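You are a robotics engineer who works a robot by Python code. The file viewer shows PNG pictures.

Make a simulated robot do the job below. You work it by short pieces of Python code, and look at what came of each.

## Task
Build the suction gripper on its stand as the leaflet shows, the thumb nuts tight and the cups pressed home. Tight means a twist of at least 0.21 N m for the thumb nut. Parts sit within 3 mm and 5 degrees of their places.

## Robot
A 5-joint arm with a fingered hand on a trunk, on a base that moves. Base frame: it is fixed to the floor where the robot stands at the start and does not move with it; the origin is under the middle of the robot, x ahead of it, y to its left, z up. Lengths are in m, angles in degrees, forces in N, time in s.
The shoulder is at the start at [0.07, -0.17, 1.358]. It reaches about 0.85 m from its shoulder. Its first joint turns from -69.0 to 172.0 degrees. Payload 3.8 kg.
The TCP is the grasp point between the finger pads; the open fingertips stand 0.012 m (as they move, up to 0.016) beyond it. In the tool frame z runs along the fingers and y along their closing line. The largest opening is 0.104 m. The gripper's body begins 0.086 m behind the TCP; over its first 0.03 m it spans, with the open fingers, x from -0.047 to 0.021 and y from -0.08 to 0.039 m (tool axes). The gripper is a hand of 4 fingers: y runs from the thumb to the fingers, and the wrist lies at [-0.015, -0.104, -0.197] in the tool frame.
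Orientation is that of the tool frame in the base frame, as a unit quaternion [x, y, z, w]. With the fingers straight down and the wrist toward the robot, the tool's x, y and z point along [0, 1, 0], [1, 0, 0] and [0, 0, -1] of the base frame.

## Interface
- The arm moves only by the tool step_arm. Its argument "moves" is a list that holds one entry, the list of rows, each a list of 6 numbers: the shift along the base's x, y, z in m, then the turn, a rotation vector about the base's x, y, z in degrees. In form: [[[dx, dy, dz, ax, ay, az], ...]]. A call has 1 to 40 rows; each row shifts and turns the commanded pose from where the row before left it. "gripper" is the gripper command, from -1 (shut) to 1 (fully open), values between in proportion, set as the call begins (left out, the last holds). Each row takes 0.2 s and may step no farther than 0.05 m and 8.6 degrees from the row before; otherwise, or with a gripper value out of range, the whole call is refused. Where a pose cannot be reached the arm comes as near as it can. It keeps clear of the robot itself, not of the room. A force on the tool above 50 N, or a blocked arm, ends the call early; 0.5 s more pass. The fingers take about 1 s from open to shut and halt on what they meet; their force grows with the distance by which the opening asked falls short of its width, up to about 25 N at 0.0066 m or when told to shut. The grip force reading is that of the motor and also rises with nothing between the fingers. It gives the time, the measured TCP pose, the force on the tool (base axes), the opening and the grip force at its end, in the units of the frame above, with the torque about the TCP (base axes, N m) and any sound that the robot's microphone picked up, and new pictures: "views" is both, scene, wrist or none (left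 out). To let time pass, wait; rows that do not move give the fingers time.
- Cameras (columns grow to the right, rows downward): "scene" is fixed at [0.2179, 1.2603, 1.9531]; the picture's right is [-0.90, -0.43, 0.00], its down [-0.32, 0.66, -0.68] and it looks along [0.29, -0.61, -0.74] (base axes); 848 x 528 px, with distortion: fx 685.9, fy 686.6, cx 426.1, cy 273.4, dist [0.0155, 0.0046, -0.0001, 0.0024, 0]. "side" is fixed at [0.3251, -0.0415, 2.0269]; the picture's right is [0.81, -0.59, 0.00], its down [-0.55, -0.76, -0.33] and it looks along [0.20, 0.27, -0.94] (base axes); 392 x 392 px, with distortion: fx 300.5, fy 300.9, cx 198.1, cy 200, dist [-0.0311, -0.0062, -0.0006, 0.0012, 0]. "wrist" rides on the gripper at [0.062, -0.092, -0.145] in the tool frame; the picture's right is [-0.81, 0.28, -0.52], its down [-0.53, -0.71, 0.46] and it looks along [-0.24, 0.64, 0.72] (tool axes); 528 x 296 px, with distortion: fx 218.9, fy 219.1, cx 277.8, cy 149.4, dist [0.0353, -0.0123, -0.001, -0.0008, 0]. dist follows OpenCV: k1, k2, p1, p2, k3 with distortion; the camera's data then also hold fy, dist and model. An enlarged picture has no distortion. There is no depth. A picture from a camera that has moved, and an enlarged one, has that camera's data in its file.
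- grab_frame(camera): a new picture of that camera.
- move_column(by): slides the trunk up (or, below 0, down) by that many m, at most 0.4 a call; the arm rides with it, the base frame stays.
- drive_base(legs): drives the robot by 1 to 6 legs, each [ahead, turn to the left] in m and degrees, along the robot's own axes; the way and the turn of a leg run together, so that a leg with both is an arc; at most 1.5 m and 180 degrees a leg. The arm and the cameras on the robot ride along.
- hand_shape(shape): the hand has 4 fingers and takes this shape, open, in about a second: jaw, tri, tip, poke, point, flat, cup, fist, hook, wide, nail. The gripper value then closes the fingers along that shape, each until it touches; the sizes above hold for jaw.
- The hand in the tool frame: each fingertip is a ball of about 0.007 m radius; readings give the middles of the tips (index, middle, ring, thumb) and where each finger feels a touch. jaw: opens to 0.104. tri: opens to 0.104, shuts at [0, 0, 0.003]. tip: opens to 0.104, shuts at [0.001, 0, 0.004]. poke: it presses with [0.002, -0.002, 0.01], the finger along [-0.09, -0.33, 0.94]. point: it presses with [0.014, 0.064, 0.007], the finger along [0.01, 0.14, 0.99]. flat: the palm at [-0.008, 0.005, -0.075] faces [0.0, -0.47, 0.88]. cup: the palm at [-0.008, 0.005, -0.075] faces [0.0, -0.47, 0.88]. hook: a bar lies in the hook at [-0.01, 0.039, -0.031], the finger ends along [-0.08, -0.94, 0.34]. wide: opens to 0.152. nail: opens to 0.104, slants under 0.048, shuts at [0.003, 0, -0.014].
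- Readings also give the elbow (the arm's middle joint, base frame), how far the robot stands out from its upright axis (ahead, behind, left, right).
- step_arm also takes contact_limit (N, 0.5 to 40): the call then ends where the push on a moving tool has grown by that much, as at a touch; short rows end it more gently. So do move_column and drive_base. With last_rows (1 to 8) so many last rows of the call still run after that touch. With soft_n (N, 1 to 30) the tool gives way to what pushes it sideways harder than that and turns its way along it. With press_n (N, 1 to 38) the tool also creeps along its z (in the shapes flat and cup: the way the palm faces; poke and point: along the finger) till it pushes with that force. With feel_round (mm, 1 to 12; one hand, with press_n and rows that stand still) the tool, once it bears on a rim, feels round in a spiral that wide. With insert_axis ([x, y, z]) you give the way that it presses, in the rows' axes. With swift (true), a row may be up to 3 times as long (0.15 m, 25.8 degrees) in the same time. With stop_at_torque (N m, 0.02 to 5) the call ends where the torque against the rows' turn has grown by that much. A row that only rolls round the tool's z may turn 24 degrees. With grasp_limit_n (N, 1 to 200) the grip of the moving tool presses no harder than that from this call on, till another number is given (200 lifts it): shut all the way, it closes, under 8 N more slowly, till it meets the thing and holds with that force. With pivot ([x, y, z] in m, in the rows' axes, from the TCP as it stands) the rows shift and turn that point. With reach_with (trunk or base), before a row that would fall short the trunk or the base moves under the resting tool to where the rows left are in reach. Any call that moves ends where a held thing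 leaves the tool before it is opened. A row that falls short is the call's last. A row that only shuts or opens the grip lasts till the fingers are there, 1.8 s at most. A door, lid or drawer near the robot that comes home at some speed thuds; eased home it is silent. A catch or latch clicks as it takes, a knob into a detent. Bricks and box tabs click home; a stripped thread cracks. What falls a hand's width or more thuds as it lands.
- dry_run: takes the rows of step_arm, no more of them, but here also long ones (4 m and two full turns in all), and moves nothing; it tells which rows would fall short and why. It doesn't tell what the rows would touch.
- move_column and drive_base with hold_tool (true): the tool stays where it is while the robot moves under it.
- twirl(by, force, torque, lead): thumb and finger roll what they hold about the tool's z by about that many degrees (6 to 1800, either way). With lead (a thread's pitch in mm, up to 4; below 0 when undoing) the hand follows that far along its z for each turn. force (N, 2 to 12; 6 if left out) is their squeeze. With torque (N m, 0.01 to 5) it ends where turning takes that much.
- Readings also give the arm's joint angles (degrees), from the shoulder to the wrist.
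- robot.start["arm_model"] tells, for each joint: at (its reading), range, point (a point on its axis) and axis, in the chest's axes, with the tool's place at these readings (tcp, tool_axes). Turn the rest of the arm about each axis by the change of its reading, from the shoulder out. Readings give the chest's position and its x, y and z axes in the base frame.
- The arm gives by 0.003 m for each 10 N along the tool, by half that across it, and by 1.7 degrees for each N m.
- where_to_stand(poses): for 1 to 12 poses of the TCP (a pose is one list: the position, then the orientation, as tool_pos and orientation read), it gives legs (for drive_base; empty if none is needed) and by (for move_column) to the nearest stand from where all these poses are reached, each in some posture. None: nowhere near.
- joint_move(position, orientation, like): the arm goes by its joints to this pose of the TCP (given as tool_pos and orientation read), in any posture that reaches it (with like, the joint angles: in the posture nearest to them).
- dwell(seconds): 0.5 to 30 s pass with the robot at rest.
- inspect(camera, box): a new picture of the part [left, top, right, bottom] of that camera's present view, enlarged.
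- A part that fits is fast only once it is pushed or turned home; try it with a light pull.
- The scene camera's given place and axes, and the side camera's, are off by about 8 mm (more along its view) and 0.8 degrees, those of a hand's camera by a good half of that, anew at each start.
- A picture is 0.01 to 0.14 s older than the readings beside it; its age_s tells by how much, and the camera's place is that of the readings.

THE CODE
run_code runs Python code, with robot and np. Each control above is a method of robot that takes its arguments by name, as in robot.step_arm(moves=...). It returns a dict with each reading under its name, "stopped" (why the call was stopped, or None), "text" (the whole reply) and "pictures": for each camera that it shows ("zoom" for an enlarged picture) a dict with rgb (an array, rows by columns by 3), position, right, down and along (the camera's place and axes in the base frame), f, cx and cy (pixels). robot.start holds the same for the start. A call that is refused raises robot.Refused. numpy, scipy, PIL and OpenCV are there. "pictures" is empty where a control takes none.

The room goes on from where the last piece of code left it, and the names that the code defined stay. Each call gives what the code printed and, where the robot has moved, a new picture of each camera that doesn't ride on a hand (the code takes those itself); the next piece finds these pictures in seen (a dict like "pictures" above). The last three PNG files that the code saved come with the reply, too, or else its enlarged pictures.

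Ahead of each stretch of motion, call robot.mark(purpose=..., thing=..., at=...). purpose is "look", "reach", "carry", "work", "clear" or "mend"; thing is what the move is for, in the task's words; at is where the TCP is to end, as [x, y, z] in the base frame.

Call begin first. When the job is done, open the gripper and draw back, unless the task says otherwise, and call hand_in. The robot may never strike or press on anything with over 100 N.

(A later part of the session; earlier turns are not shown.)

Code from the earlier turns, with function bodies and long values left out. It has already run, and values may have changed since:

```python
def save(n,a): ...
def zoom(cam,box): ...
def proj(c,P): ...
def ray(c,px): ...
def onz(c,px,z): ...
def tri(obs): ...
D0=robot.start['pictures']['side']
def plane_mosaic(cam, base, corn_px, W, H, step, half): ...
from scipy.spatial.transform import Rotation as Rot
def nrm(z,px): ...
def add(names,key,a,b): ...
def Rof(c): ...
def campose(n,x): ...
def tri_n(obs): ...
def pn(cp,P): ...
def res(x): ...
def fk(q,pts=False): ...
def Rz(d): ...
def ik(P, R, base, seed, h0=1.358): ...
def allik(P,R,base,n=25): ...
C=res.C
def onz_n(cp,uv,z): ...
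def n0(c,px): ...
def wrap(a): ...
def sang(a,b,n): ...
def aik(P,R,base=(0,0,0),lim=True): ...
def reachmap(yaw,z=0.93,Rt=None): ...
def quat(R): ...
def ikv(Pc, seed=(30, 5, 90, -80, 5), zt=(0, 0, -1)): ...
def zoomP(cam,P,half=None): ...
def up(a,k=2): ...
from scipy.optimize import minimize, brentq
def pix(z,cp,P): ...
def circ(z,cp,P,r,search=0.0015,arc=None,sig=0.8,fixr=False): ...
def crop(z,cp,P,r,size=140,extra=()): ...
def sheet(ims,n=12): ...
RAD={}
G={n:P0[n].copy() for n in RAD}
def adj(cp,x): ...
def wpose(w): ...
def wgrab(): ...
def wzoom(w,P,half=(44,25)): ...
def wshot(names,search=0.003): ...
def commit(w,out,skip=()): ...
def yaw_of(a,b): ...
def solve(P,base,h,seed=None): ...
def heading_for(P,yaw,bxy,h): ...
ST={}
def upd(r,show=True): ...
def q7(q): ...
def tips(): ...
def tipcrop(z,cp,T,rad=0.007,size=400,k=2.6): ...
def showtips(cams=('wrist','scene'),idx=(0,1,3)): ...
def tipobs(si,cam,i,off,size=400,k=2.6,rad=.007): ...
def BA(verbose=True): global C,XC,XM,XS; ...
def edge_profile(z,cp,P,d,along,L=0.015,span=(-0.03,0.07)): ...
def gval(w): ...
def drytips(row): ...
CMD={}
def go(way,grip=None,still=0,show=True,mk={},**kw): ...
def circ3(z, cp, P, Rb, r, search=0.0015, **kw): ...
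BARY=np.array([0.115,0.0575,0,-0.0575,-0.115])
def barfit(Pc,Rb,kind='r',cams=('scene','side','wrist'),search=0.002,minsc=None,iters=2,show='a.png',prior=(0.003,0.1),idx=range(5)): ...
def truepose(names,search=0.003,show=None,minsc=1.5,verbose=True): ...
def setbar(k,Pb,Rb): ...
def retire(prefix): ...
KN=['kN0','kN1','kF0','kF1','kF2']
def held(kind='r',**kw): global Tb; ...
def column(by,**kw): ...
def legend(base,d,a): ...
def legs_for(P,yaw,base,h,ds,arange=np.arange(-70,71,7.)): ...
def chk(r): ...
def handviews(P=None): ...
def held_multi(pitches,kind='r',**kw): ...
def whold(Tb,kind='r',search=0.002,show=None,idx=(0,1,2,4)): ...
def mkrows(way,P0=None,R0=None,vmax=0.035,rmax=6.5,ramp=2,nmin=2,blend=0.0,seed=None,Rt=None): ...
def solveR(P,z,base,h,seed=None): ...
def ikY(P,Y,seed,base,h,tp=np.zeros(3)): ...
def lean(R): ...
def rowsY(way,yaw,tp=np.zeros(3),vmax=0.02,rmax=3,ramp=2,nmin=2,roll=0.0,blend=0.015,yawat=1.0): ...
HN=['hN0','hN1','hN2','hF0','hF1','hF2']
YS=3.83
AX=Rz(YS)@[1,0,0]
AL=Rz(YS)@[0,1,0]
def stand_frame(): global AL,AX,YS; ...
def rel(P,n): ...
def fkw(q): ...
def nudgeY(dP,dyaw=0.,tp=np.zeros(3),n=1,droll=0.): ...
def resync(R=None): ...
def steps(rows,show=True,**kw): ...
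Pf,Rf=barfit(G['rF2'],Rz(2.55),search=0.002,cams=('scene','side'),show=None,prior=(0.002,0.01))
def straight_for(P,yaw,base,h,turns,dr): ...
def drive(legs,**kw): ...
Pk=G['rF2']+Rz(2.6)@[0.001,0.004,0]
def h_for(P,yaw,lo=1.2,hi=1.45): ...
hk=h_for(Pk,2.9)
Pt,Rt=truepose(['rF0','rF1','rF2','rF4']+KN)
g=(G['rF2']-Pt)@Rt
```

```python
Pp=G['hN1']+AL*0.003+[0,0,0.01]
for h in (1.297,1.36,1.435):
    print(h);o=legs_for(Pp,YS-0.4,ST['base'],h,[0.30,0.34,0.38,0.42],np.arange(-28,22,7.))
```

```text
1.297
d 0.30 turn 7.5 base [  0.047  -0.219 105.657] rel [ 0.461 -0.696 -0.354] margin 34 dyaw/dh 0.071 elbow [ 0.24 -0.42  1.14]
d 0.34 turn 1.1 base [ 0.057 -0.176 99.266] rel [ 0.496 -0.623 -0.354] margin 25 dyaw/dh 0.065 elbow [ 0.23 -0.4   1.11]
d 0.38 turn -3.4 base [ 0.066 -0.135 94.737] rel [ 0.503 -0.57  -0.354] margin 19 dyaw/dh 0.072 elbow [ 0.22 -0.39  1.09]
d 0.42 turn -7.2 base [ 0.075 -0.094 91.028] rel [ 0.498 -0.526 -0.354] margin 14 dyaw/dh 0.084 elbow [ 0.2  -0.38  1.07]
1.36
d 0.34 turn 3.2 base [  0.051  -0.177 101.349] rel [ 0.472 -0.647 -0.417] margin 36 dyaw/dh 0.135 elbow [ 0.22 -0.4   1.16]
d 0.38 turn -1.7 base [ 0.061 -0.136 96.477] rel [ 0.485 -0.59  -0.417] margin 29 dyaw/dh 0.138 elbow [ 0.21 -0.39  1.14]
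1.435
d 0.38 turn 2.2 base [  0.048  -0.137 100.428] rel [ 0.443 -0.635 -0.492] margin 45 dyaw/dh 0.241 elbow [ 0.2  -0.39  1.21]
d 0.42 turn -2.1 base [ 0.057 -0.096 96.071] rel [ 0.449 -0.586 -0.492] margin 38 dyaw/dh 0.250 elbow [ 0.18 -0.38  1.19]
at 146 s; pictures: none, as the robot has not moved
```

```python
Ph=G['hN1']+AL*0.004+AX*0.001;Ph[2]=0.99
o=legs_for(Ph,YS-0.4,ST['base'],ST['h'],[0.33],np.arange(-28,22,7.))
d_,a_,b_,_=o[0]
relp=Rz(b_[2]).T@(Ph-[b_[0],b_[1],0]);Pw=Rz(ST['base'][2])@relp+[ST['base'][0],ST['base'][1],0];print(Pw)
robot.mark(purpose='carry',thing='second red gasket, to the near rail',at=(G['hN1']+[0,0,-0.006]).tolist())
chk(go([CMD['P']+[0,0,0.05],Pw],mk=dict(vmax=.022,rmax=3,ramp=3,blend=.04)))
Pb2,Rb2=held_multi([0,-5],search=0.004,cams=('scene','wrist'),minsc=1.4)
Tb=((Pb2-ST['P'])@ST['R'],ST['R'].T@Rb2);Tb=whold(Tb,show='b.png')
save('c.png',handviews(ST['P']+[0,0,.008]))
```

```text
d 0.33 turn 1.9 base [  0.057  -0.187 100.106] rel [ 0.497 -0.634 -0.305] margin 20 dyaw/dh 0.017 elbow [ 0.24 -0.41  1.13]
[0.6656 0.0699 0.99  ]
t 148.3 P [0.6647 0.0702 0.9905] yaw 1.94 tilt [-0.16 -0.16] F [0.3, 0.1, -0.6] T [0.02, 0.01, 0.01] w 0.0277 gf 4.7 stop None
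    touch: [[-0.0025, 0.016, -0.0085], -, -, [-0.0024, -0.0184, -0.0072]] | joints allow a turn about the tool's z of: [0.0, 0.0]
    aim [0.6656 0.0699 0.99  ] yaw 1.49 err [-0.9  0.3  0.5] rows 11 margin 20
bar [0.6638 0.0673 0.9997] yaw 0.75 pitch(+y end up) -4.74 n 6 res [ 0.   0.   0.3  0.5 -0.  -0.4  0.5 -0.5  0.1 -0.2 -0.2 -0. ]
bar [0.6638 0.0673 0.9997] yaw 0.74 pitch(+y end up) -4.74 n 6 res [ 0.1  0.1  0.2  0.3 -0.1 -0.4  0.5 -0.5  0.1 -0.3 -0.3  0.1]
bar [0.6637 0.0673 0.9998] yaw 0.83 pitch(+y end up) -4.75 n 4 res [ 0.  -0.1 -0.   0.1 -0.  -0.   0.  -0. ]
   in hand [-2.9 -1.2 -9.3] pitch -4.59 yaw -1.12
at 148 s; pictures: scene, side, a.png, b.png, c.png
```

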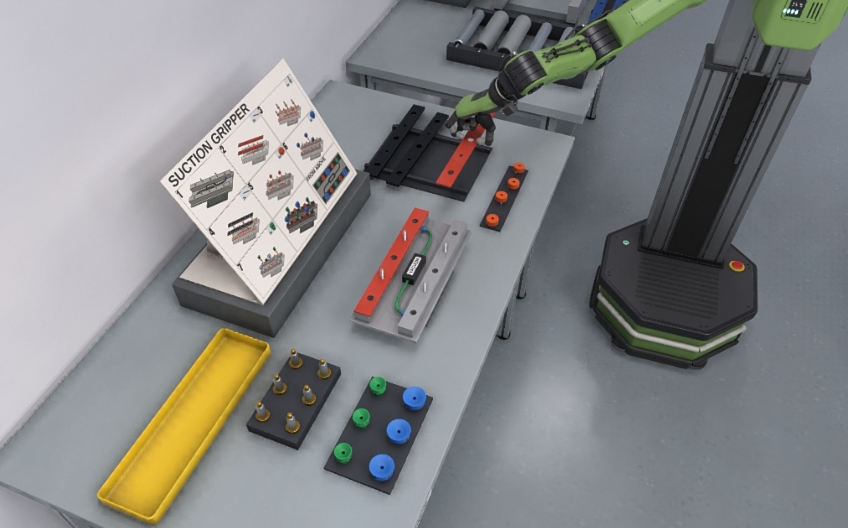

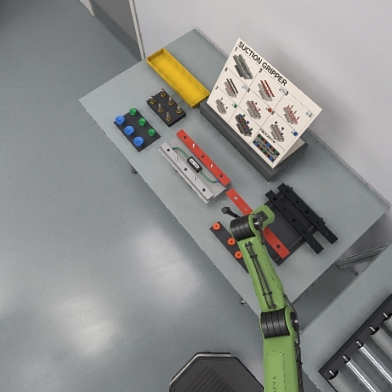

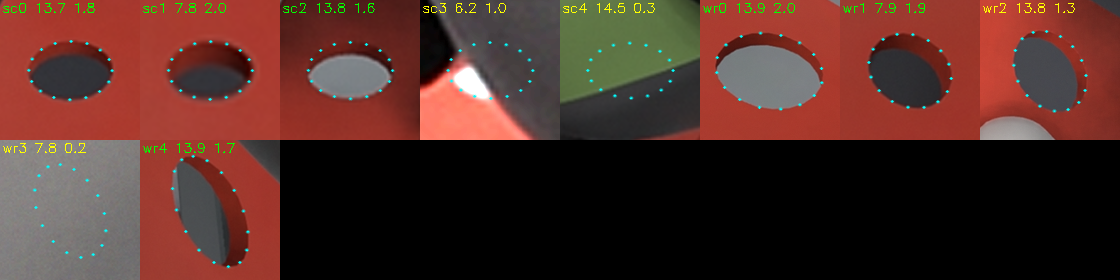

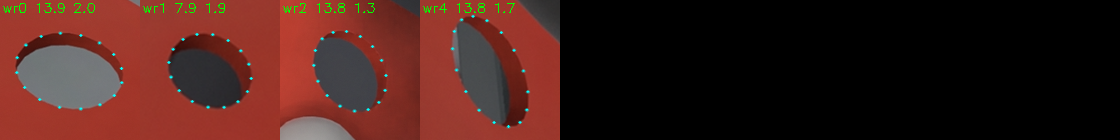

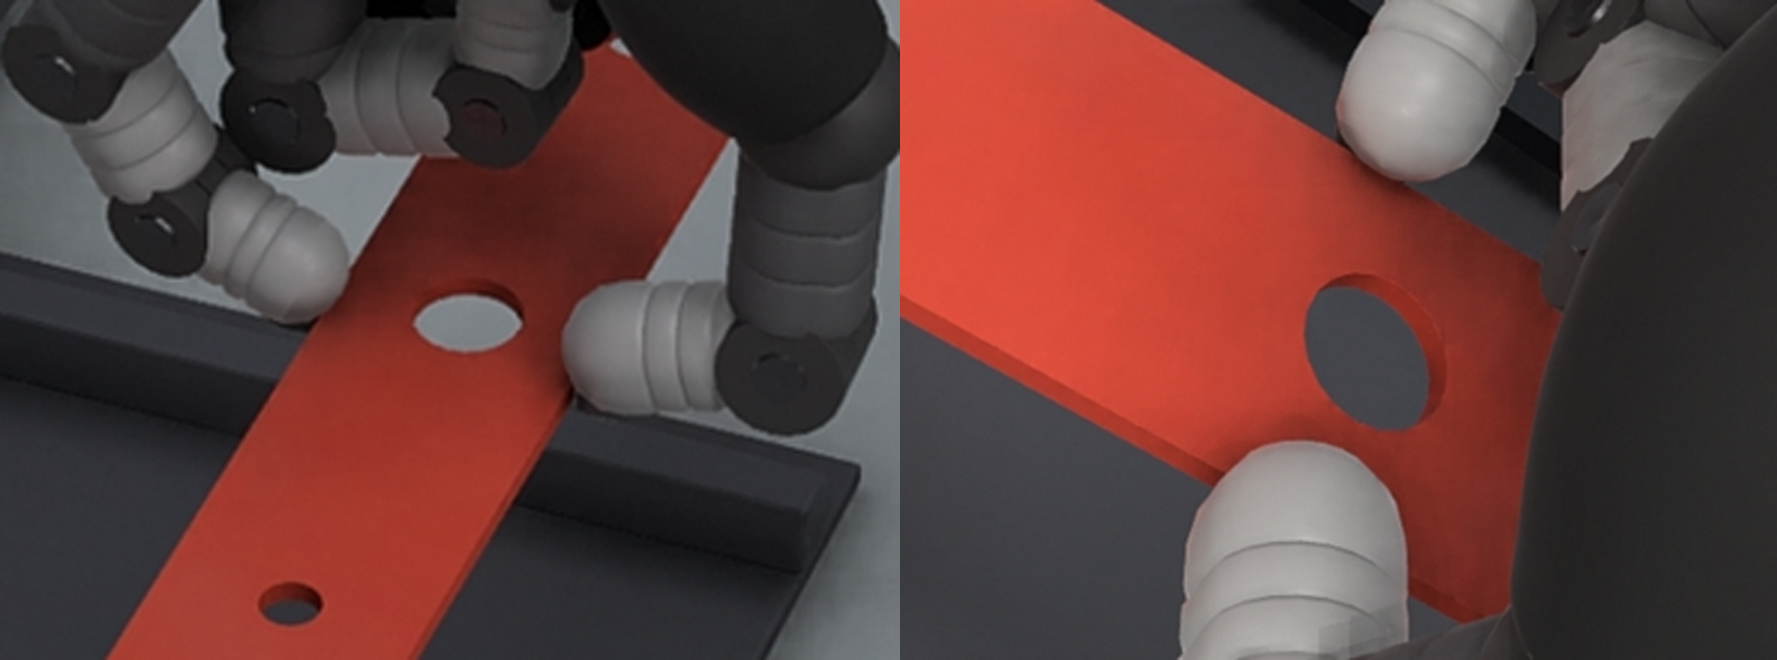

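```python
tpc=Tb[0].copy()
Pf_=G['hN1']+[0,0,0.03]
for d in (0.33,0.35,0.37):
    f=lambda a:lean(ikY(Pf_,Rz(YS+1.1)@[1,0,0],ST['q'],legend(ST['base'],d,a),ST['h'],tpc)[2])-4.0
    a=brentq(f,-12,6);b=legend(ST['base'],d,a)
    print(d,round(a,1),'hand arrives at',Rz(a)@(ST['P']-[ST['base'][0],ST['base'][1],0])+[b[0],b[1],0],'margin',ikY(Pf_,Rz(YS+1.1)@[1,0,0],ST['q'],b,ST['h'],tpc)[3])
    if d==0.35:leg=[d,a]
chk(drive([leg]))
Pb2,Rb2=held(search=0.003,cams=('scene','wrist'),minsc=1.4)
Tb=whold(Tb,show='b.png')
```

```text
0.33 -0.7 hand arrives at [0.6265 0.3905 0.9905] margin 25.52628050364096
0.35 -2.9 hand arrives at [0.6528 0.3887 0.9905] margin 22.50545224371733
0.37 -4.9 hand arrives at [0.6761 0.3882 0.9905] margin 19.816117351801395
t 151.0 P [0.6549 0.3855 0.99  ] yaw -1.13 tilt [-0.17 -0.32] F [-0.2, 0.6, -0.9] T [0.0, -0.03, -0.02] w 0.0276 gf 5.4 stop None
    touch: [[-0.0018, 0.0159, -0.0082], -, -, [-0.002, -0.018, -0.0072]]
    base [ 0.0685 -0.1673 95.1809] 1.2954 cmd-read [-0.1 -0.6  0.8]
bar [0.6526 0.3833 1.0001] yaw -0.59 pitch(+y end up) -5.71 n 3 res [ 0.5  0.6 -0.8 -0.8 -0.3  0.6]
   in tool [ -2.3  -2.3 -10. ] yaw in hand 0.54
bar [0.6535 0.3823 0.9999] yaw -0.66 pitch(+y end up) -5.51 n 3 res [ 0.1  0.  -0.1 -0.  -0.  -0. ]
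   in hand [-3.3 -1.4 -9.9] pitch -5.18 yaw 0.46
at 151 s; pictures: scene, side, a.png, b.png
```

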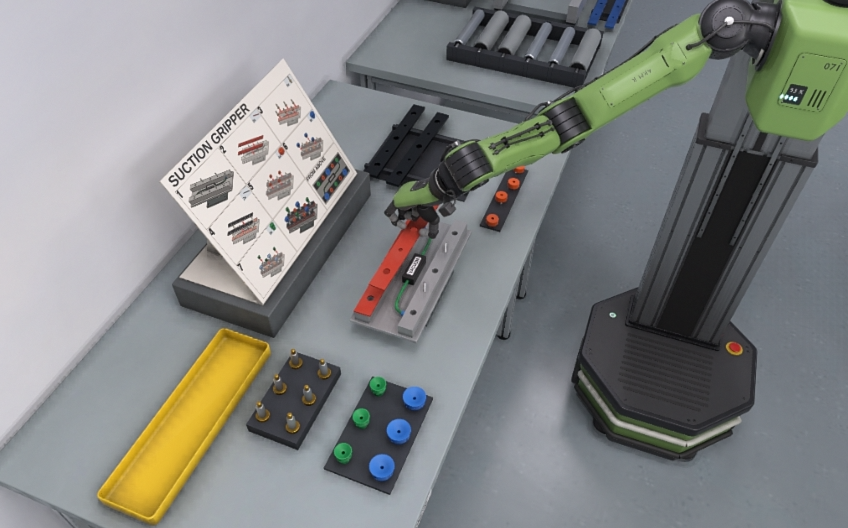

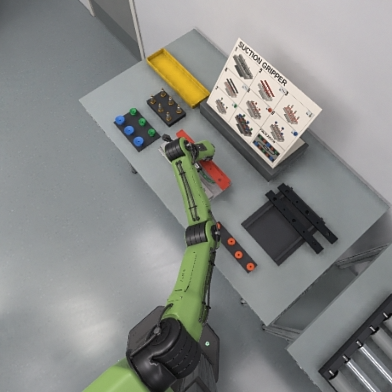

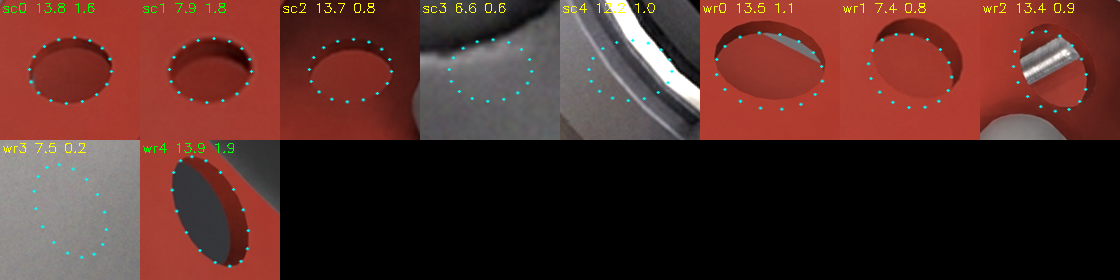

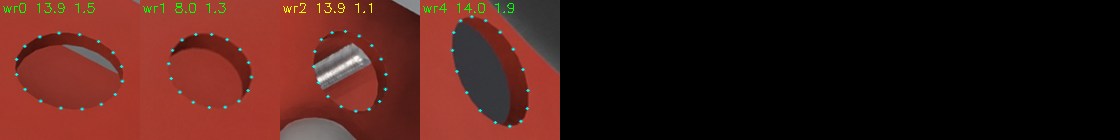

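```python
tpc=Tb[0].copy()
Pf_=G['hN1']+[0,0,0.035]
chk(steps(rowsY([Pf_+[0,0,0.015],Pf_],YS-0.4,tpc,vmax=0.018,rmax=2,ramp=2,yawat=0.8,blend=0.012)))
def measure_bar(target,kind='r',cams=('scene','side'),idx=range(5),search=0.0015,minsc=1.4):
    global Tb
    Tb=whold(Tb,kind=kind,show='b.png')
    Pb,Rb=barfit(ST['P']+ST['R']@Tb[0],ST['R']@Tb[1],kind=kind,cams=cams,search=search+0.001,minsc=minsc,idx=idx,prior=(0.001,0.005))
    for i in (1,2,3):print('   hole',i,rel(Pb+Rb@[0,BARY[i],0]-AL*BARY[i],target))
    return Pb,Rb
Pb2,Rb2=measure_bar('hN1')
Pt,Rt=truepose(HN,show='c.png')
Pw_=Pt+Rt@Tb[0];Rw_=Rt@Tb[1]
for i in (1,2,3):print('   wrist hole',i,rel(Pw_+Rw_@[0,BARY[i],0]-AL*BARY[i],'hN1'))
```

```text
rows 7 lean [-0.1  0.7  1.8  3.2  4.8  5.6  5.8]
t 153.4 P [0.5933 0.4129 0.9589] yaw 3.49 tilt [-0.26  5.74] F [0.8, -0.8, -0.2] T [0.01, 0.0, 0.01] w 0.0277 gf 5.3 stop None
    touch: [[-0.0023, 0.0159, -0.0079], -, -, [-0.0028, -0.0182, -0.007]] | joints allow a turn about the tool's z of: [0.0, 0.0]
bar [0.5926 0.4094 0.9677] yaw 5.17 pitch(+y end up) 0.94 n 4 res [ 0.2 -0.6  0.1  0.4 -0.6  0.7  0.2 -0.3]
   in hand [-2.5 -0.9 -9.1] pitch -4.81 yaw 1.69
bar [0.5916 0.4102 0.9678] yaw 5.11 pitch(+y end up) 0.32 n 5 res [ 0.1 -0.3 -0.3  0.2 -0.2  0.1  0.7  0.6 -0.7 -0.5]
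   hole 1 [-2.3  0.3 35.4]
   hole 2 [-1.   0.3 35.1]
   hole 3 [ 0.3  0.3 34.7]
true [0.5933 0.4129 0.9589] d(mm) [0. 0. 0.] drot [0. 0. 0.] n 0 rms 0.0 true-cmd [-0.4 -1.4  0.6]
   wrist hole 1 [-1.3 -0.6 35.9]
   wrist hole 2 [ 0.  -0.6 34.9]
   wrist hole 3 [ 1.4 -0.5 34. ]
at 153 s; pictures: scene, side, b.png, a.png, c.png
```

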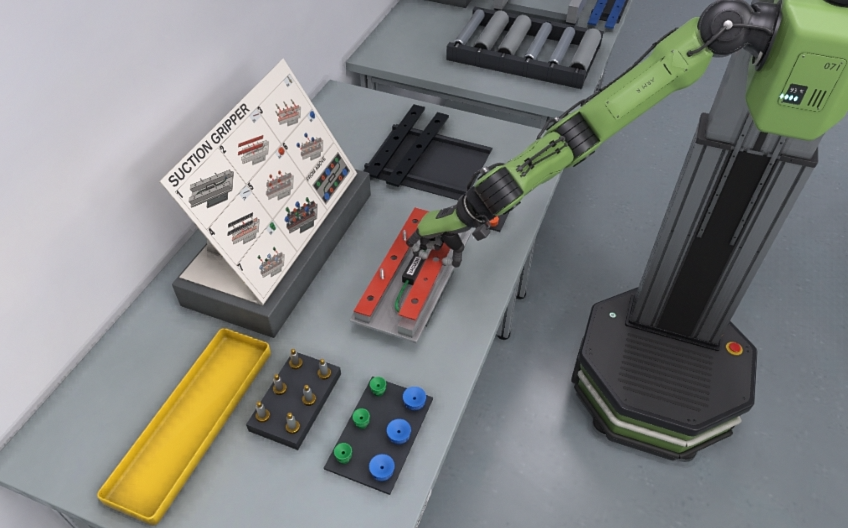

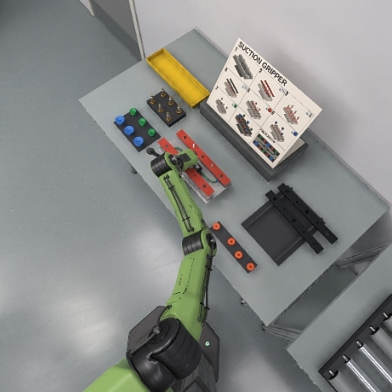

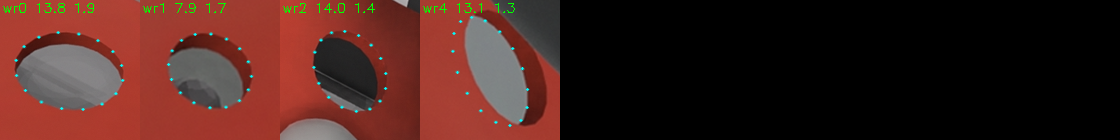

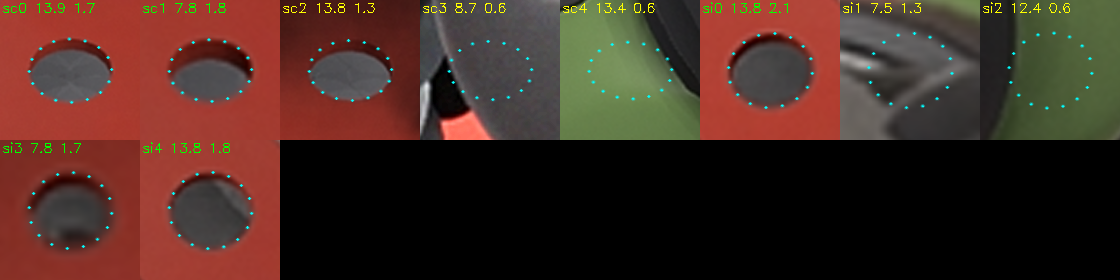

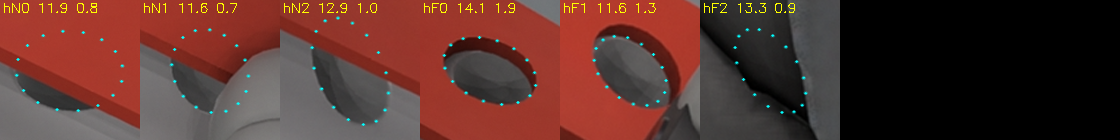

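```python
def nudgepath(ds,dyaws,tp=np.zeros(3)):
    q=ST['q'];Pp,Rp=fkw(q);P0=Pp+Rp@tp;Y0=Rp[:,1];rows=[]
    for d,dy in zip(ds,dyaws):
        q,Pt,R,m=ikY(P0+np.array(d),Rz(dy)@Y0,q,ST['base'],ST['h'],tp);assert m>0.5
        rows.append(np.r_[Pt-Pp,np.degrees(Rot.from_matrix(R@Rp.T).as_rotvec())]);Pp=Pt;Rp=R
    print('    lean',round(lean(R),1));return rows
dxy=AX*0.001-AL*0.0003
zs=[-0.001,-0.003,-0.005,-0.008,-0.011,-0.014]
r=steps(nudgepath([dxy*min(1,(i+1)/2)+[0,0,z] for i,z in enumerate(zs)],[-1.35*min(1,(i+1)/2) for i in range(6)],Tb[0]),contact_limit=2)
save('c.png',up(zoomP('scene',G['hN1']+[0,0,.02],(100,62))['rgb'],2))
Pb2,Rb2=measure_bar('hN1',idx=(0,2,4))
```

```text
lean 7.4
t 155.0 P [0.5942 0.4146 0.943 ] yaw 1.87 tilt [-0.28  7.44] F [-0.3, 0.2, 0.2] T [-0.01, -0.07, 0.02] w 0.0277 gf 4.8 stop None
    touch: [[-0.0015, 0.0167, -0.0079], -, -, [-0.003, -0.0179, -0.0067]] | joints allow a turn about the tool's z of: [0.0, 0.0]
bar [0.593  0.4108 0.9537] yaw 3.36 pitch(+y end up) 1.48 n 4 res [ 0.1 -0.  -0.1  0.2  0.  -0.1 -0.  -0. ]
   in hand [ -2.3  -1.3 -11.1] pitch -5.98 yaw 1.50
bar [0.5924 0.4107 0.9529] yaw 3.52 pitch(+y end up) 1.83 n 3 res [-0.  -0.1  0.1  0.1 -0.1 -0.1]
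   hole 1 [ 0.2  0.7 22. ]
   hole 2 [-0.1  0.7 20.1]
   hole 3 [-0.4  0.7 18.3]
at 155 s; pictures: scene, side, c.png, b.png, a.png
```

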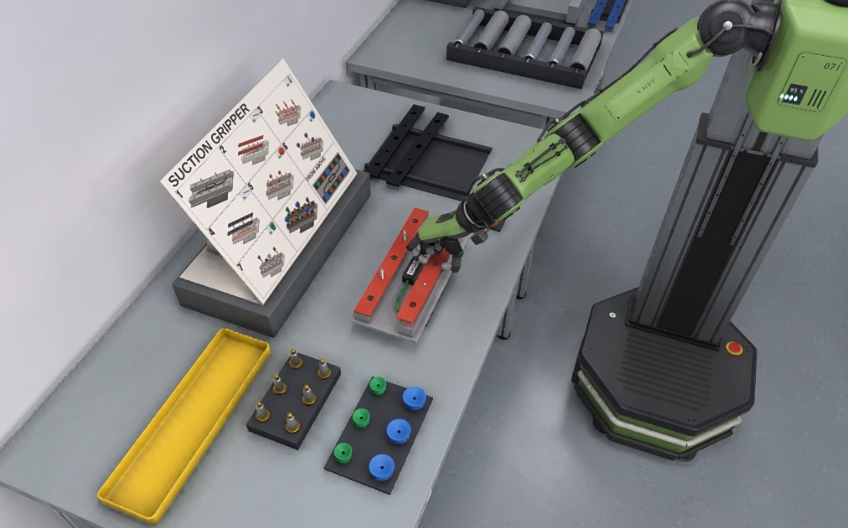

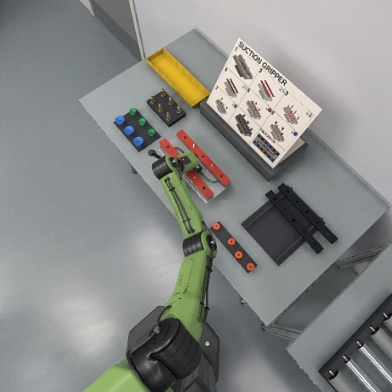

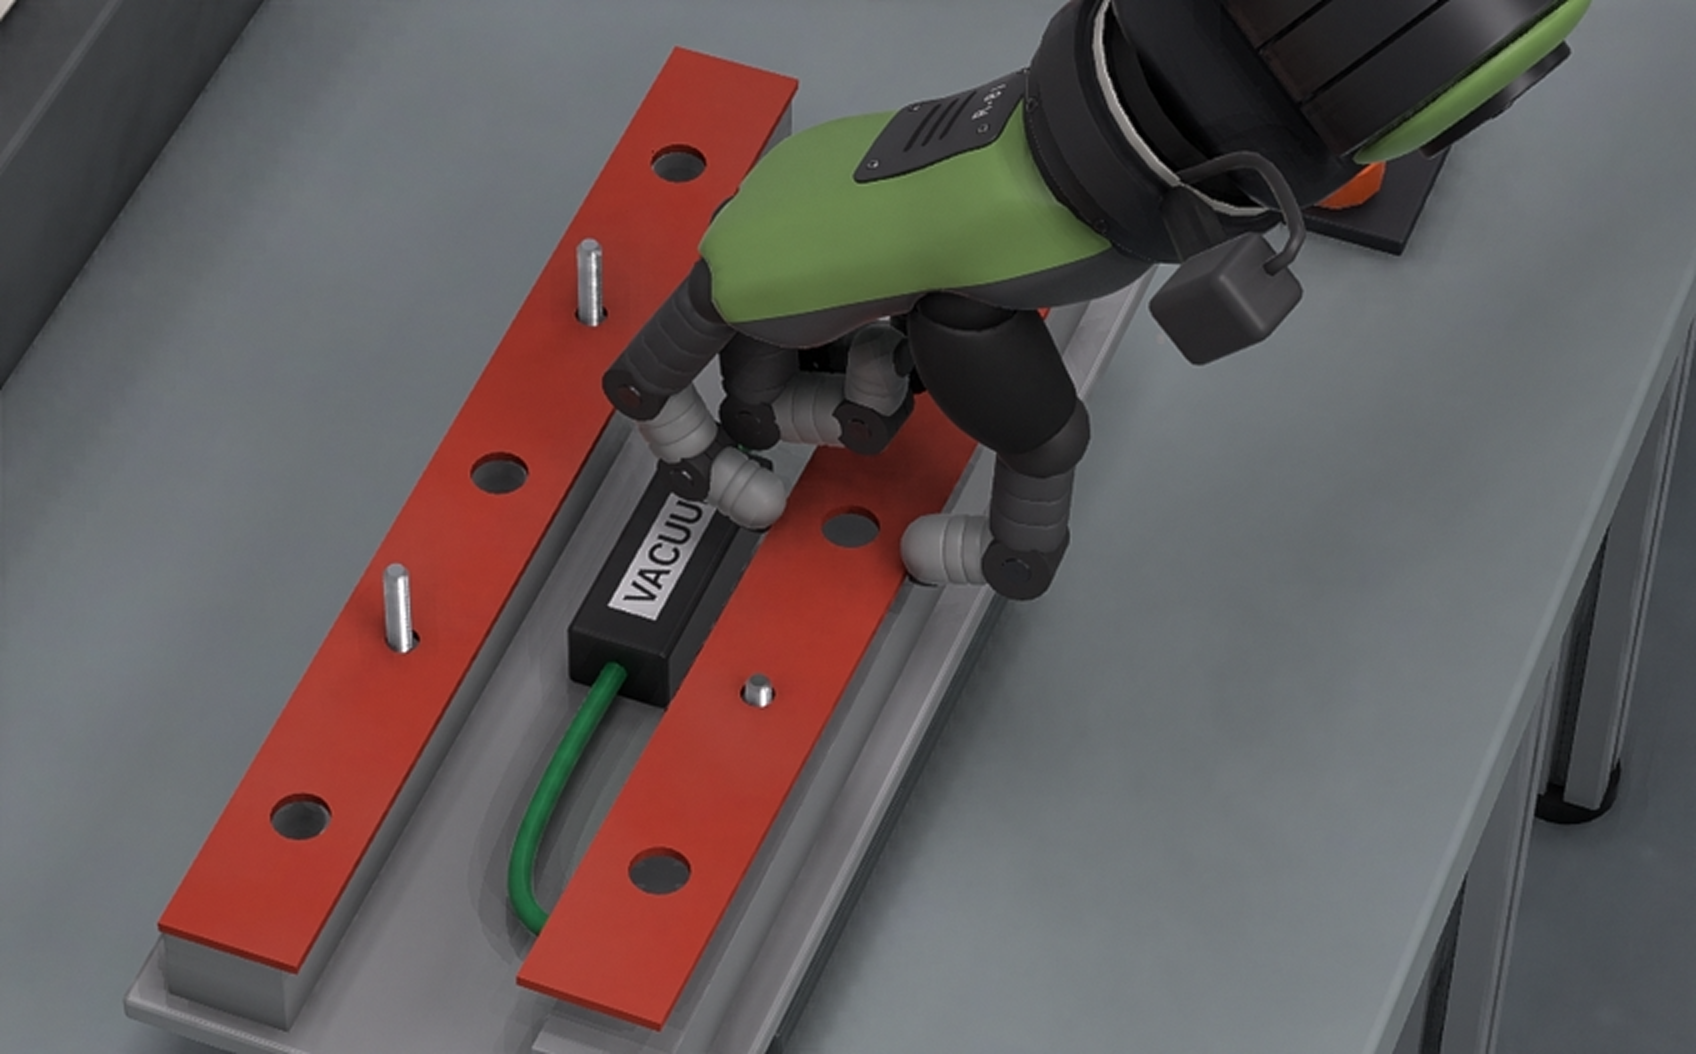

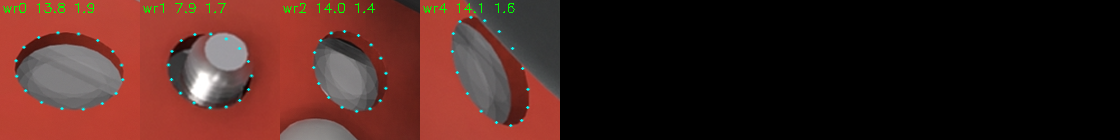

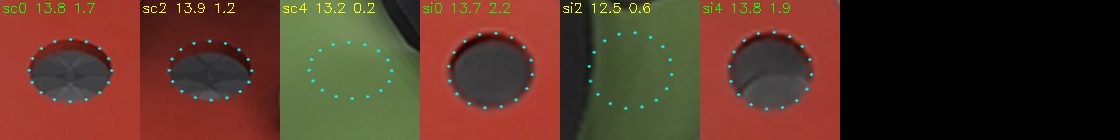

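```python
dxy=-AL*0.0006
zs=[-0.004,-0.008,-0.012,-0.0145,-0.0162]
r=steps(nudgepath([dxy*min(1,(i+1)/2)+[0,0,z] for i,z in enumerate(zs)],[0.25*min(1,(i+1)/2) for i in range(5)],Tb[0]),contact_limit=2.5)
Pb3,Rb3=barfit(G['hN1']+[0.0,0,0.004],Rz(YS),cams=('scene','side'),search=0.002,minsc=1.3,idx=(0,2,4),prior=(0.002,0.01))
offs=[rel(Pb3+Rb3@[0,BARY[i],0]-AL*BARY[i],'hN1') for i in (0,2,4)];print(offs)
if max(np.hypot(*o[:2]) for o in offs)<1.5 and offs[1][2]<6:
    robot.mark(purpose='clear',thing='red gasket on the near rail',at=(CMD['P']+[-0.02,0.03,0.09]).tolist())
    chk(steps([[0]*6],gripper=gval(0.045)))
    chk(go([CMD['P']+[0,0,0.035],CMD['P']+[-0.02,0.03,0.085]],mk=dict(vmax=.025,blend=.02)))
    Pb3,Rb3=barfit(G['hN1']+[0.0,0,0.003],Rz(YS),cams=('scene','side','wrist'),search=0.002,minsc=1.3,idx=(0,2,4),prior=(0.002,0.01))
    print([rel(Pb3+Rb3@[0,BARY[i],0]-AL*BARY[i],'hN1') for i in (0,2,4)])
```

```text
lean 8.1
t 156.4 P [0.5939 0.4138 0.9284] yaw 2.35 tilt [-0.32  7.91] F [-1.6, -0.7, 1.0] T [0.03, -0.02, 0.08] w 0.028 gf 5.0 stop None
    touch: [[-0.0015, 0.016, -0.0089], -, -, [-0.0036, -0.0181, -0.0067]] | joints allow a turn about the tool's z of: [0.0, 0.0]
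bar [0.5932 0.4104 0.9371] yaw 3.08 pitch(+y end up) 0.44 n 4 res [-0.2 -0.7 -1.3  0.  -0.3  1.3 -0.6 -0.1]
[array([2.1, 0.3, 5.3]), array([0.6, 0.3, 4.4]), array([-0.8,  0.3,  3.5])]
at 156 s; pictures: scene, side, a.png
```

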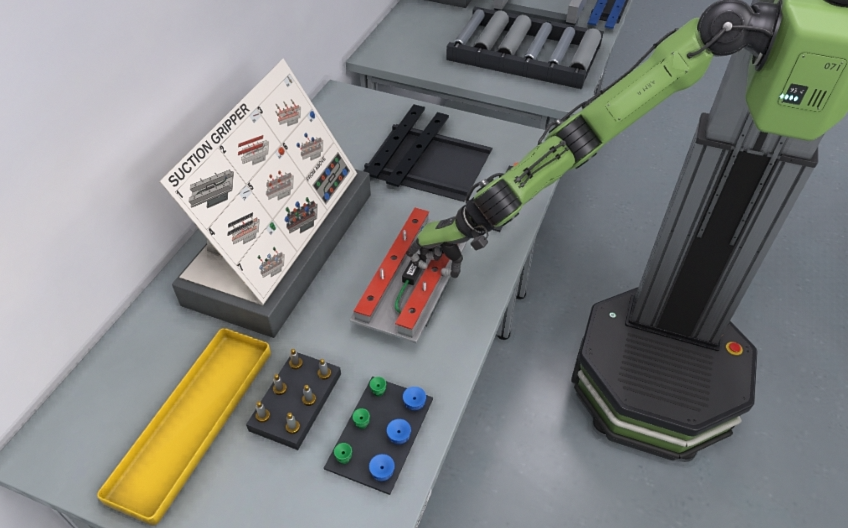

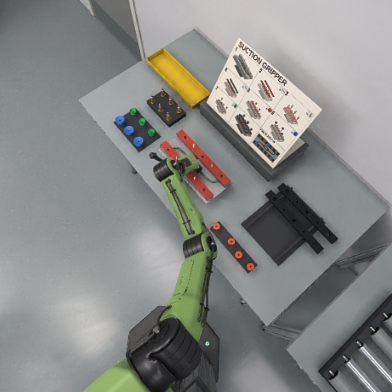

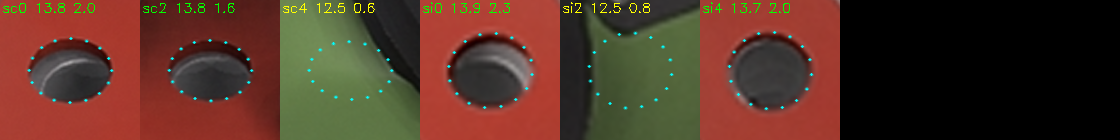

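```python
r=steps(nudgeY(-AX*0.0007-AL*0.0003+[0,0,-0.0003],0.7,Tb[0]))
Pb3,Rb3=barfit(G['hN1']+[0.0,0,0.004],Rz(YS),cams=('scene','side'),search=0.002,minsc=1.3,idx=(0,2,4),prior=(0.002,0.01))
offs=[rel(Pb3+Rb3@[0,BARY[i],0]-AL*BARY[i],'hN1') for i in (0,2,4)];print(offs)
if max(np.hypot(*o[:2]) for o in offs)<1.5 and offs[1][2]<6:
    robot.mark(purpose='clear',thing='red gasket on the near rail',at=(CMD['P']+[-0.02,0.03,0.09]).tolist())
    chk(steps([[0]*6],gripper=gval(0.045)))
    chk(go([CMD['P']+[0,0,0.035],CMD['P']+[-0.02,0.03,0.085]],mk=dict(vmax=.025,blend=.02)))
    Pb3,Rb3=barfit(G['hN1']+[0.0,0,0.003],Rz(YS),cams=('scene','side','wrist'),search=0.002,minsc=1.3,idx=(0,2,4),prior=(0.002,0.01))
    print([rel(Pb3+Rb3@[0,BARY[i],0]-AL*BARY[i],'hN1') for i in (0,2,4)])
```

```text
dq [ 0.08 -0.06 -0.06 -0.09 -0.95]
t 156.9 P [0.5951 0.4126 0.928 ] yaw 2.83 tilt [-0.27  7.51] F [-0.9, 0.4, 0.0] T [0.01, 0.03, 0.01] w 0.028 gf 5.2 stop None
    touch: [[-0.0016, 0.0162, -0.0083], -, -, [-0.0018, -0.0176, -0.0071]] | joints allow a turn about the tool's z of: [0.0, 0.0]
bar [0.5927 0.4099 0.9366] yaw 2.76 pitch(+y end up) -0.00 n 4 res [-0.  -0.6 -0.6  0.2 -0.1  0.7 -0.4 -0.2]
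[array([ 2.2, -0.1,  3.8]), array([ 0.1, -0.1,  3.8]), array([-2. , -0.1,  3.8])]
at 157 s; pictures: scene, side, a.png
```

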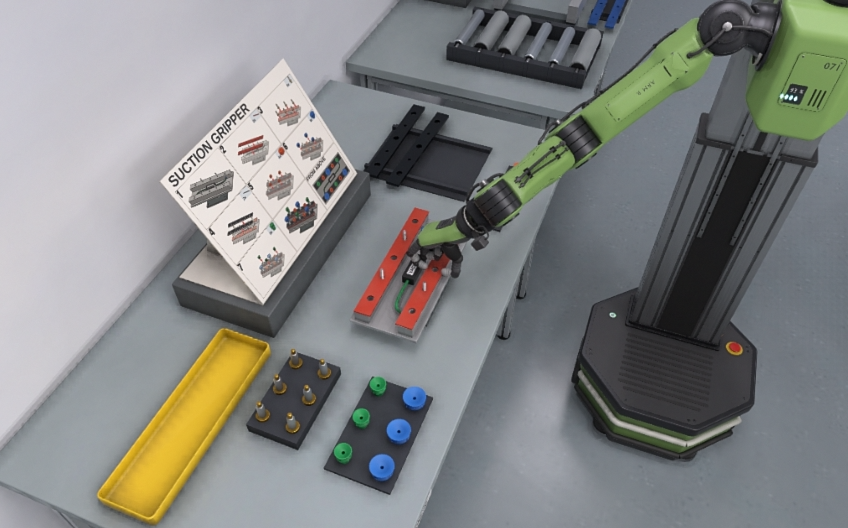

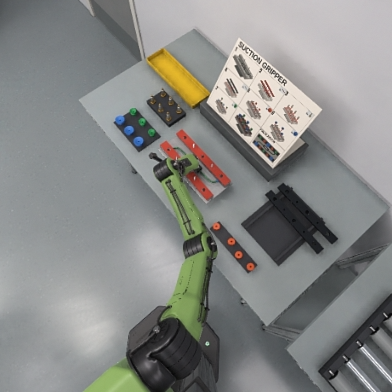

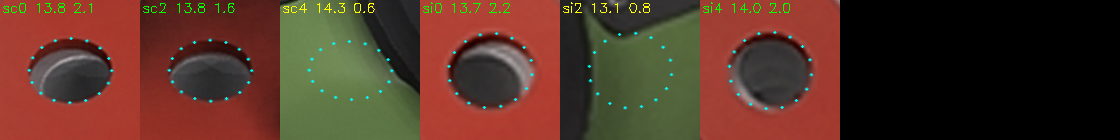

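```python
r=steps(nudgeY([0,0,0],1.1,Tb[0],n=2))
Pb3,Rb3=barfit(G['hN1']+[0.0,0,0.004],Rz(YS),cams=('scene','side'),search=0.0025,minsc=1.3,idx=(0,2,4),prior=(0.002,0.02))
offs=[rel(Pb3+Rb3@[0,BARY[i],0]-AL*BARY[i],'hN1') for i in (0,2,4)];print(offs)
if max(np.hypot(*o[:2]) for o in offs)<1.3 and offs[1][2]<6:
    robot.mark(purpose='clear',thing='red gasket on the near rail',at=(CMD['P']+[-0.02,0.03,0.09]).tolist())
    chk(steps([[0]*6],gripper=gval(0.045)))
    chk(go([CMD['P']+[0,0,0.035],CMD['P']+[-0.02,0.03,0.085]],mk=dict(vmax=.025,blend=.02)))
    Pb3,Rb3=barfit(G['hN1']+[0.0,0,0.003],Rz(YS),cams=('scene','side','wrist'),search=0.002,minsc=1.3,idx=(0,2,4),prior=(0.002,0.01))
    print([rel(Pb3+Rb3@[0,BARY[i],0]-AL*BARY[i],'hN1') for i in (0,2,4)])
```

```text
dq [ 0.31 -0.05 -0.37  0.02 -1.6 ]
t 157.7 P [0.5948 0.4128 0.9272] yaw 4.13 tilt [-0.32  6.55] F [-0.5, 0.4, -0.8] T [0.03, 0.03, 0.01] w 0.028 gf 5.0 stop None
    touch: [[-0.0016, 0.0161, -0.0078], -, -, [-0.0016, -0.0187, -0.0069]] | joints allow a turn about the tool's z of: [0.0, 0.0]
bar [0.5922 0.4095 0.9378] yaw 3.64 pitch(+y end up) -0.49 n 4 res [ 0.2 -0.6 -0.5  0.3  0.2  0.4 -0.5 -0.3]
[array([-0.1, -0.5,  4.1]), array([-0.4, -0.5,  5. ]), array([-0.8, -0.5,  6. ])]
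t 159.1 P [0.5948 0.4122 0.9273] yaw 4.14 tilt [-0.48  6.54] F [-0.9, -0.2, 0.6] T [0.0, 0.0, -0.03] w 0.0455 gf 0.1 stop None
    mean force: [0.12, 0.15, 0.0] | joints allow a turn about the tool's z of: [0.0, 0.0]
t 160.8 P [0.5736 0.4424 1.0129] yaw 20.62 tilt [0.07 0.09] F [0.2, 0.4, -0.1] T [0.02, -0.02, -0.01] w 0.0455 gf 0.1 stop None
    joints allow a turn about the tool's z of: [0.0, 0.0]
    aim [0.574  0.4432 1.0128] yaw 20.53 err [-0.4 -0.8  0.1] rows 6 margin 21
bar [0.5931 0.4093 0.9359] yaw 4.54 pitch(+y end up) 0.04 n 5 res [ 0.2 -0.5  0.2  0.5  3.6  1.3 -1.2 -4.3  0.1 -0.6]
[array([-1. , -0.8,  3.2]), array([ 0.5, -0.8,  3.1]), array([ 1.9, -0.8,  3. ])]
at 161 s; pictures: scene, side, a.png
```

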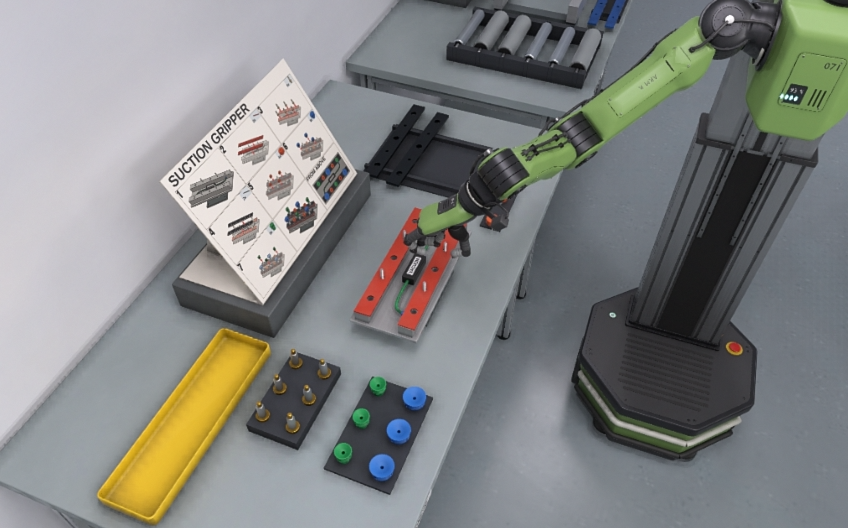

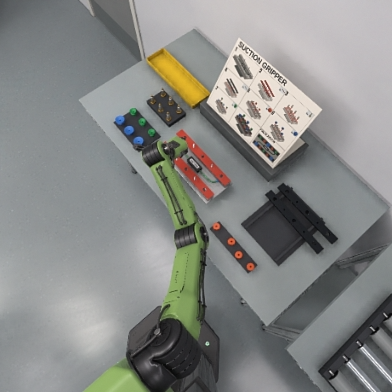

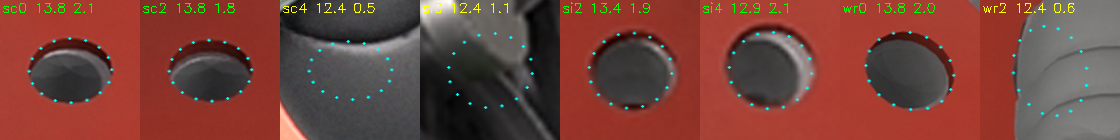

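```python
setbar('Q',Pb3,Rb3)
for k in 'RQ':
    for i in range(5):RAD[k+str(i)]=RAD['rN%d'%i]
print({n:G[n].round(4).tolist() for n in G if n[0] in 'fgbh' and len(n)<=3})
def evalstand(b,h,pts):
    ms=[];ys=[];q=None
    for P in pts:
        q,y,m,_=solve(P,b,h);ms.append(m);ys.append(y)
    return min(ms),np.round(ys),np.round(ms)
pts=[G['fF0']+[0,0,.022],G['fN0']+[0,0,.10],G['fF2']+[0,0,.022],G['hN2']+[0,0,.03],G['hN2']+[0,0,.08],G['hF2']+[0,0,.03],G['hN0']+[0,0,.08]]
res_=[]
for x in (0.0,0.04,0.08):
  for y in (0.5,0.56,0.62,0.68):
    for th in (10,20,30,40):
      for h in (1.32,1.38):
        m,ys,ms=evalstand((x,y,th),h,pts)
        if m>4:res_.append((m,x,y,th,h,ys,ms))
for r_ in sorted(res_,key=lambda k:-k[0])[:25]:print(r_)
```

```text
{'hF0': [0.6748, 0.5307, 0.9327], 'hF1': [0.6823, 0.4161, 0.9328], 'hF2': [0.6901, 0.3011, 0.9327], 'hN0': [0.5849, 0.5248, 0.9327], 'hN1': [0.5926, 0.41, 0.9328], 'hN2': [0.6002, 0.2952, 0.9326], 'g0': [0.5768, 0.8121, 0.8862], 'g1': [0.5816, 0.7403, 0.8862], 'g2': [0.5864, 0.6684, 0.8862], 'b0': [0.505, 0.8072, 0.886], 'b1': [0.5097, 0.7355, 0.8862], 'b2': [0.5145, 0.6636, 0.8862], 'fF0': [0.7412, 0.8109, 0.881], 'fF1': [0.7452, 0.7511, 0.881], 'fF2': [0.7492, 0.6912, 0.881], 'fN0': [0.6813, 0.8069, 0.881], 'fN1': [0.6853, 0.7471, 0.8809], 'fN2': [0.6893, 0.6872, 0.881]}
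at 161 s; pictures: none, as the robot has not moved
```

```python
res_=[]
for x in (0.0,0.04,0.08,0.11):
  for y in (0.56,0.62,0.68,0.74,0.8):
    for th in (-5,5,15,25):
      for h in (1.30,1.38):
        m,ys,ms=evalstand((x,y,th),h,pts)
        res_.append((round(m,1),x,y,th,h,ys.tolist(),ms.tolist()))
for r_ in sorted(res_,key=lambda k:-k[0])[:16]:print(r_)
```

```text
(np.float64(15.1), 0.0, 0.8, 15, 1.38, [12.0, 13.0, -4.0, -93.0, -99.0, -59.0, -48.0], [25.0, 24.0, 34.0, 29.0, 19.0, 25.0, 15.0])
(np.float64(12.8), 0.04, 0.8, 5, 1.38, [18.0, 22.0, 3.0, -75.0, -80.0, -54.0, -32.0], [15.0, 13.0, 24.0, 32.0, 22.0, 43.0, 21.0])
(np.float64(11.3), 0.08, 0.8, 5, 1.38, [20.0, 24.0, 3.0, -88.0, -94.0, -62.0, -34.0], [14.0, 11.0, 24.0, 22.0, 11.0, 43.0, 17.0])
(np.float64(10.8), 0.0, 0.8, 5, 1.3, [17.0, 21.0, 3.0, -70.0, -72.0, -49.0, -32.0], [15.0, 13.0, 25.0, 26.0, 19.0, 38.0, 11.0])
(np.float64(7.7), 0.04, 0.74, 5, 1.38, [25.0, 31.0, 11.0, -64.0, -69.0, -48.0, -18.0], [11.0, 8.0, 20.0, 30.0, 20.0, 47.0, 23.0])
(np.float64(6.5), 0.04, 0.8, 15, 1.38, [13.0, 14.0, -4.0, -117.0, -124.0, -73.0, -53.0], [24.0, 24.0, 34.0, 16.0, 6.0, 43.0, 9.0])
(np.float64(6.4), 0.04, 0.74, 5, 1.3, [27.0, 33.0, 11.0, -71.0, -74.0, -52.0, -21.0], [10.0, 7.0, 19.0, 14.0, 6.0, 32.0, 7.0])
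(np.float64(5.8), 0.08, 0.74, 5, 1.38, [28.0, 34.0, 12.0, -73.0, -80.0, -55.0, -19.0], [9.0, 6.0, 19.0, 22.0, 11.0, 39.0, 20.0])
(np.float64(5.4), 0.04, 0.8, 5, 1.3, [20.0, 23.0, 3.0, -82.0, -83.0, -58.0, -36.0], [14.0, 12.0, 24.0, 17.0, 10.0, 38.0, 5.0])
(np.float64(3.3), 0.0, 0.74, 25, 1.38, [13.0, 13.0, -4.0, -136.0, -145.0, -81.0, -59.0], [30.0, 30.0, 40.0, 15.0, 6.0, 37.0, 3.0])
(np.float64(3.2), 0.11, 0.74, 5, 1.38, [30.0, 37.0, 13.0, -82.0, -91.0, -60.0, -20.0], [8.0, 4.0, 18.0, 15.0, 3.0, 33.0, 17.0])
(np.float64(2.1), 0.11, 0.8, 5, 1.38, [22.0, 26.0, 4.0, -101.0, -110.0, -69.0, -36.0], [13.0, 10.0, 24.0, 13.0, 2.0, 36.0, 15.0])
(np.float64(2.0), 0.04, 0.8, -5, 1.3, [24.0, 31.0, 9.0, -59.0, -60.0, -44.0, -21.0], [5.0, 2.0, 14.0, 28.0, 21.0, 46.0, 12.0])
(np.float64(1.9), 0.04, 0.68, 5, 1.3, [33.0, 41.0, 19.0, -58.0, -61.0, -44.0, -6.0], [6.0, 2.0, 14.0, 14.0, 6.0, 30.0, 8.0])
(np.float64(1.7), 0.08, 0.8, -5, 1.38, [25.0, 32.0, 9.0, -61.0, -64.0, -47.0, -21.0], [5.0, 2.0, 15.0, 36.0, 26.0, 47.0, 23.0])
(np.float64(1.1), 0.0, 0.74, 15, 1.3, [19.0, 22.0, 3.0, -94.0, -95.0, -63.0, -36.0], [21.0, 19.0, 30.0, 8.0, 1.0, 33.0, 3.0])
at 161 s; pictures: none, as the robot has not moved
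```

```python
for px in [(143,57),(94,15),(20,60),(5,150)]:print(px,onz_n(C['side'],n0(D0,px),0.0))
save('a.png',up(zoom('side',[0,0,200,200])['rgb'],2))
for b in [(0.016,0.77,4),(0.016,0.77,7),(0.0,0.78,6)]:
  for h in (1.34,1.37):print(b,h,evalstand(b,h,pts+[G['b0']+[0,0,-.01],G['b0']+[0,0,.1],G['b2']+[0,0,.12],G['hN2']+[0,0,.11]]))
```

```text
(143, 57) [1.1355 1.9025 0.    ]
(94, 15) [1.0348 2.6181 0.    ]
(20, 60) [0.2392 2.5307 0.    ]
(5, 150) [-0.2271  1.7567  0.    ]
(0.016, 0.77, 4) 1.34 (np.float64(0.48782177192623877), array([ 21.,  27.,   7., -66., -69., -48., -24.,  34.,  42.,   7., -70.]), array([12., 10., 21., 29., 20., 47., 17.,  3.,  0., 15., 16.]))
(0.016, 0.77, 4) 1.37 (-99, array([ 20.,  26.,   7., -63., -67., -47., -23.,  32.,  40.,   7., -69.]), array([-99.,  10.,  21.,  34.,  25.,  41.,  23.,   4.,   1.,  21.,  20.]))
(0.016, 0.77, 7) 1.34 (np.float64(3.6352216228454814), array([ 20.,  24.,   5., -73., -77., -53., -29.,  32.,  38.,   4., -78.]), array([15., 13., 24., 25., 16., 46., 15.,  6.,  4., 14., 12.]))
(0.016, 0.77, 7) 1.37 (np.float64(4.144841490499168), array([ 19.,  24.,   5., -71., -75., -51., -27.,  31.,  37.,   4., -77.]), array([15., 13., 24., 31., 21., 44., 21.,  7.,  4., 20., 16.]))
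(0.0, 0.78, 6) 1.34 (np.float64(4.796149955647525), array([ 18.,  23.,   4., -68., -71., -48., -28.,  30.,  36.,   2., -72.]), array([12., 13., 24., 30., 22., 38., 17.,  7.,  5., 15., 18.]))
(0.0, 0.78, 6) 1.37 (-99, array([ 17.,  22.,   5., -66., -70., -46., -27.,  29.,  34.,   3., -71.]), array([-99.,  13.,  21.,  36.,  27.,  30.,  23.,   8.,   5.,  21.,  22.]))
at 161 s; pictures: a.png
```

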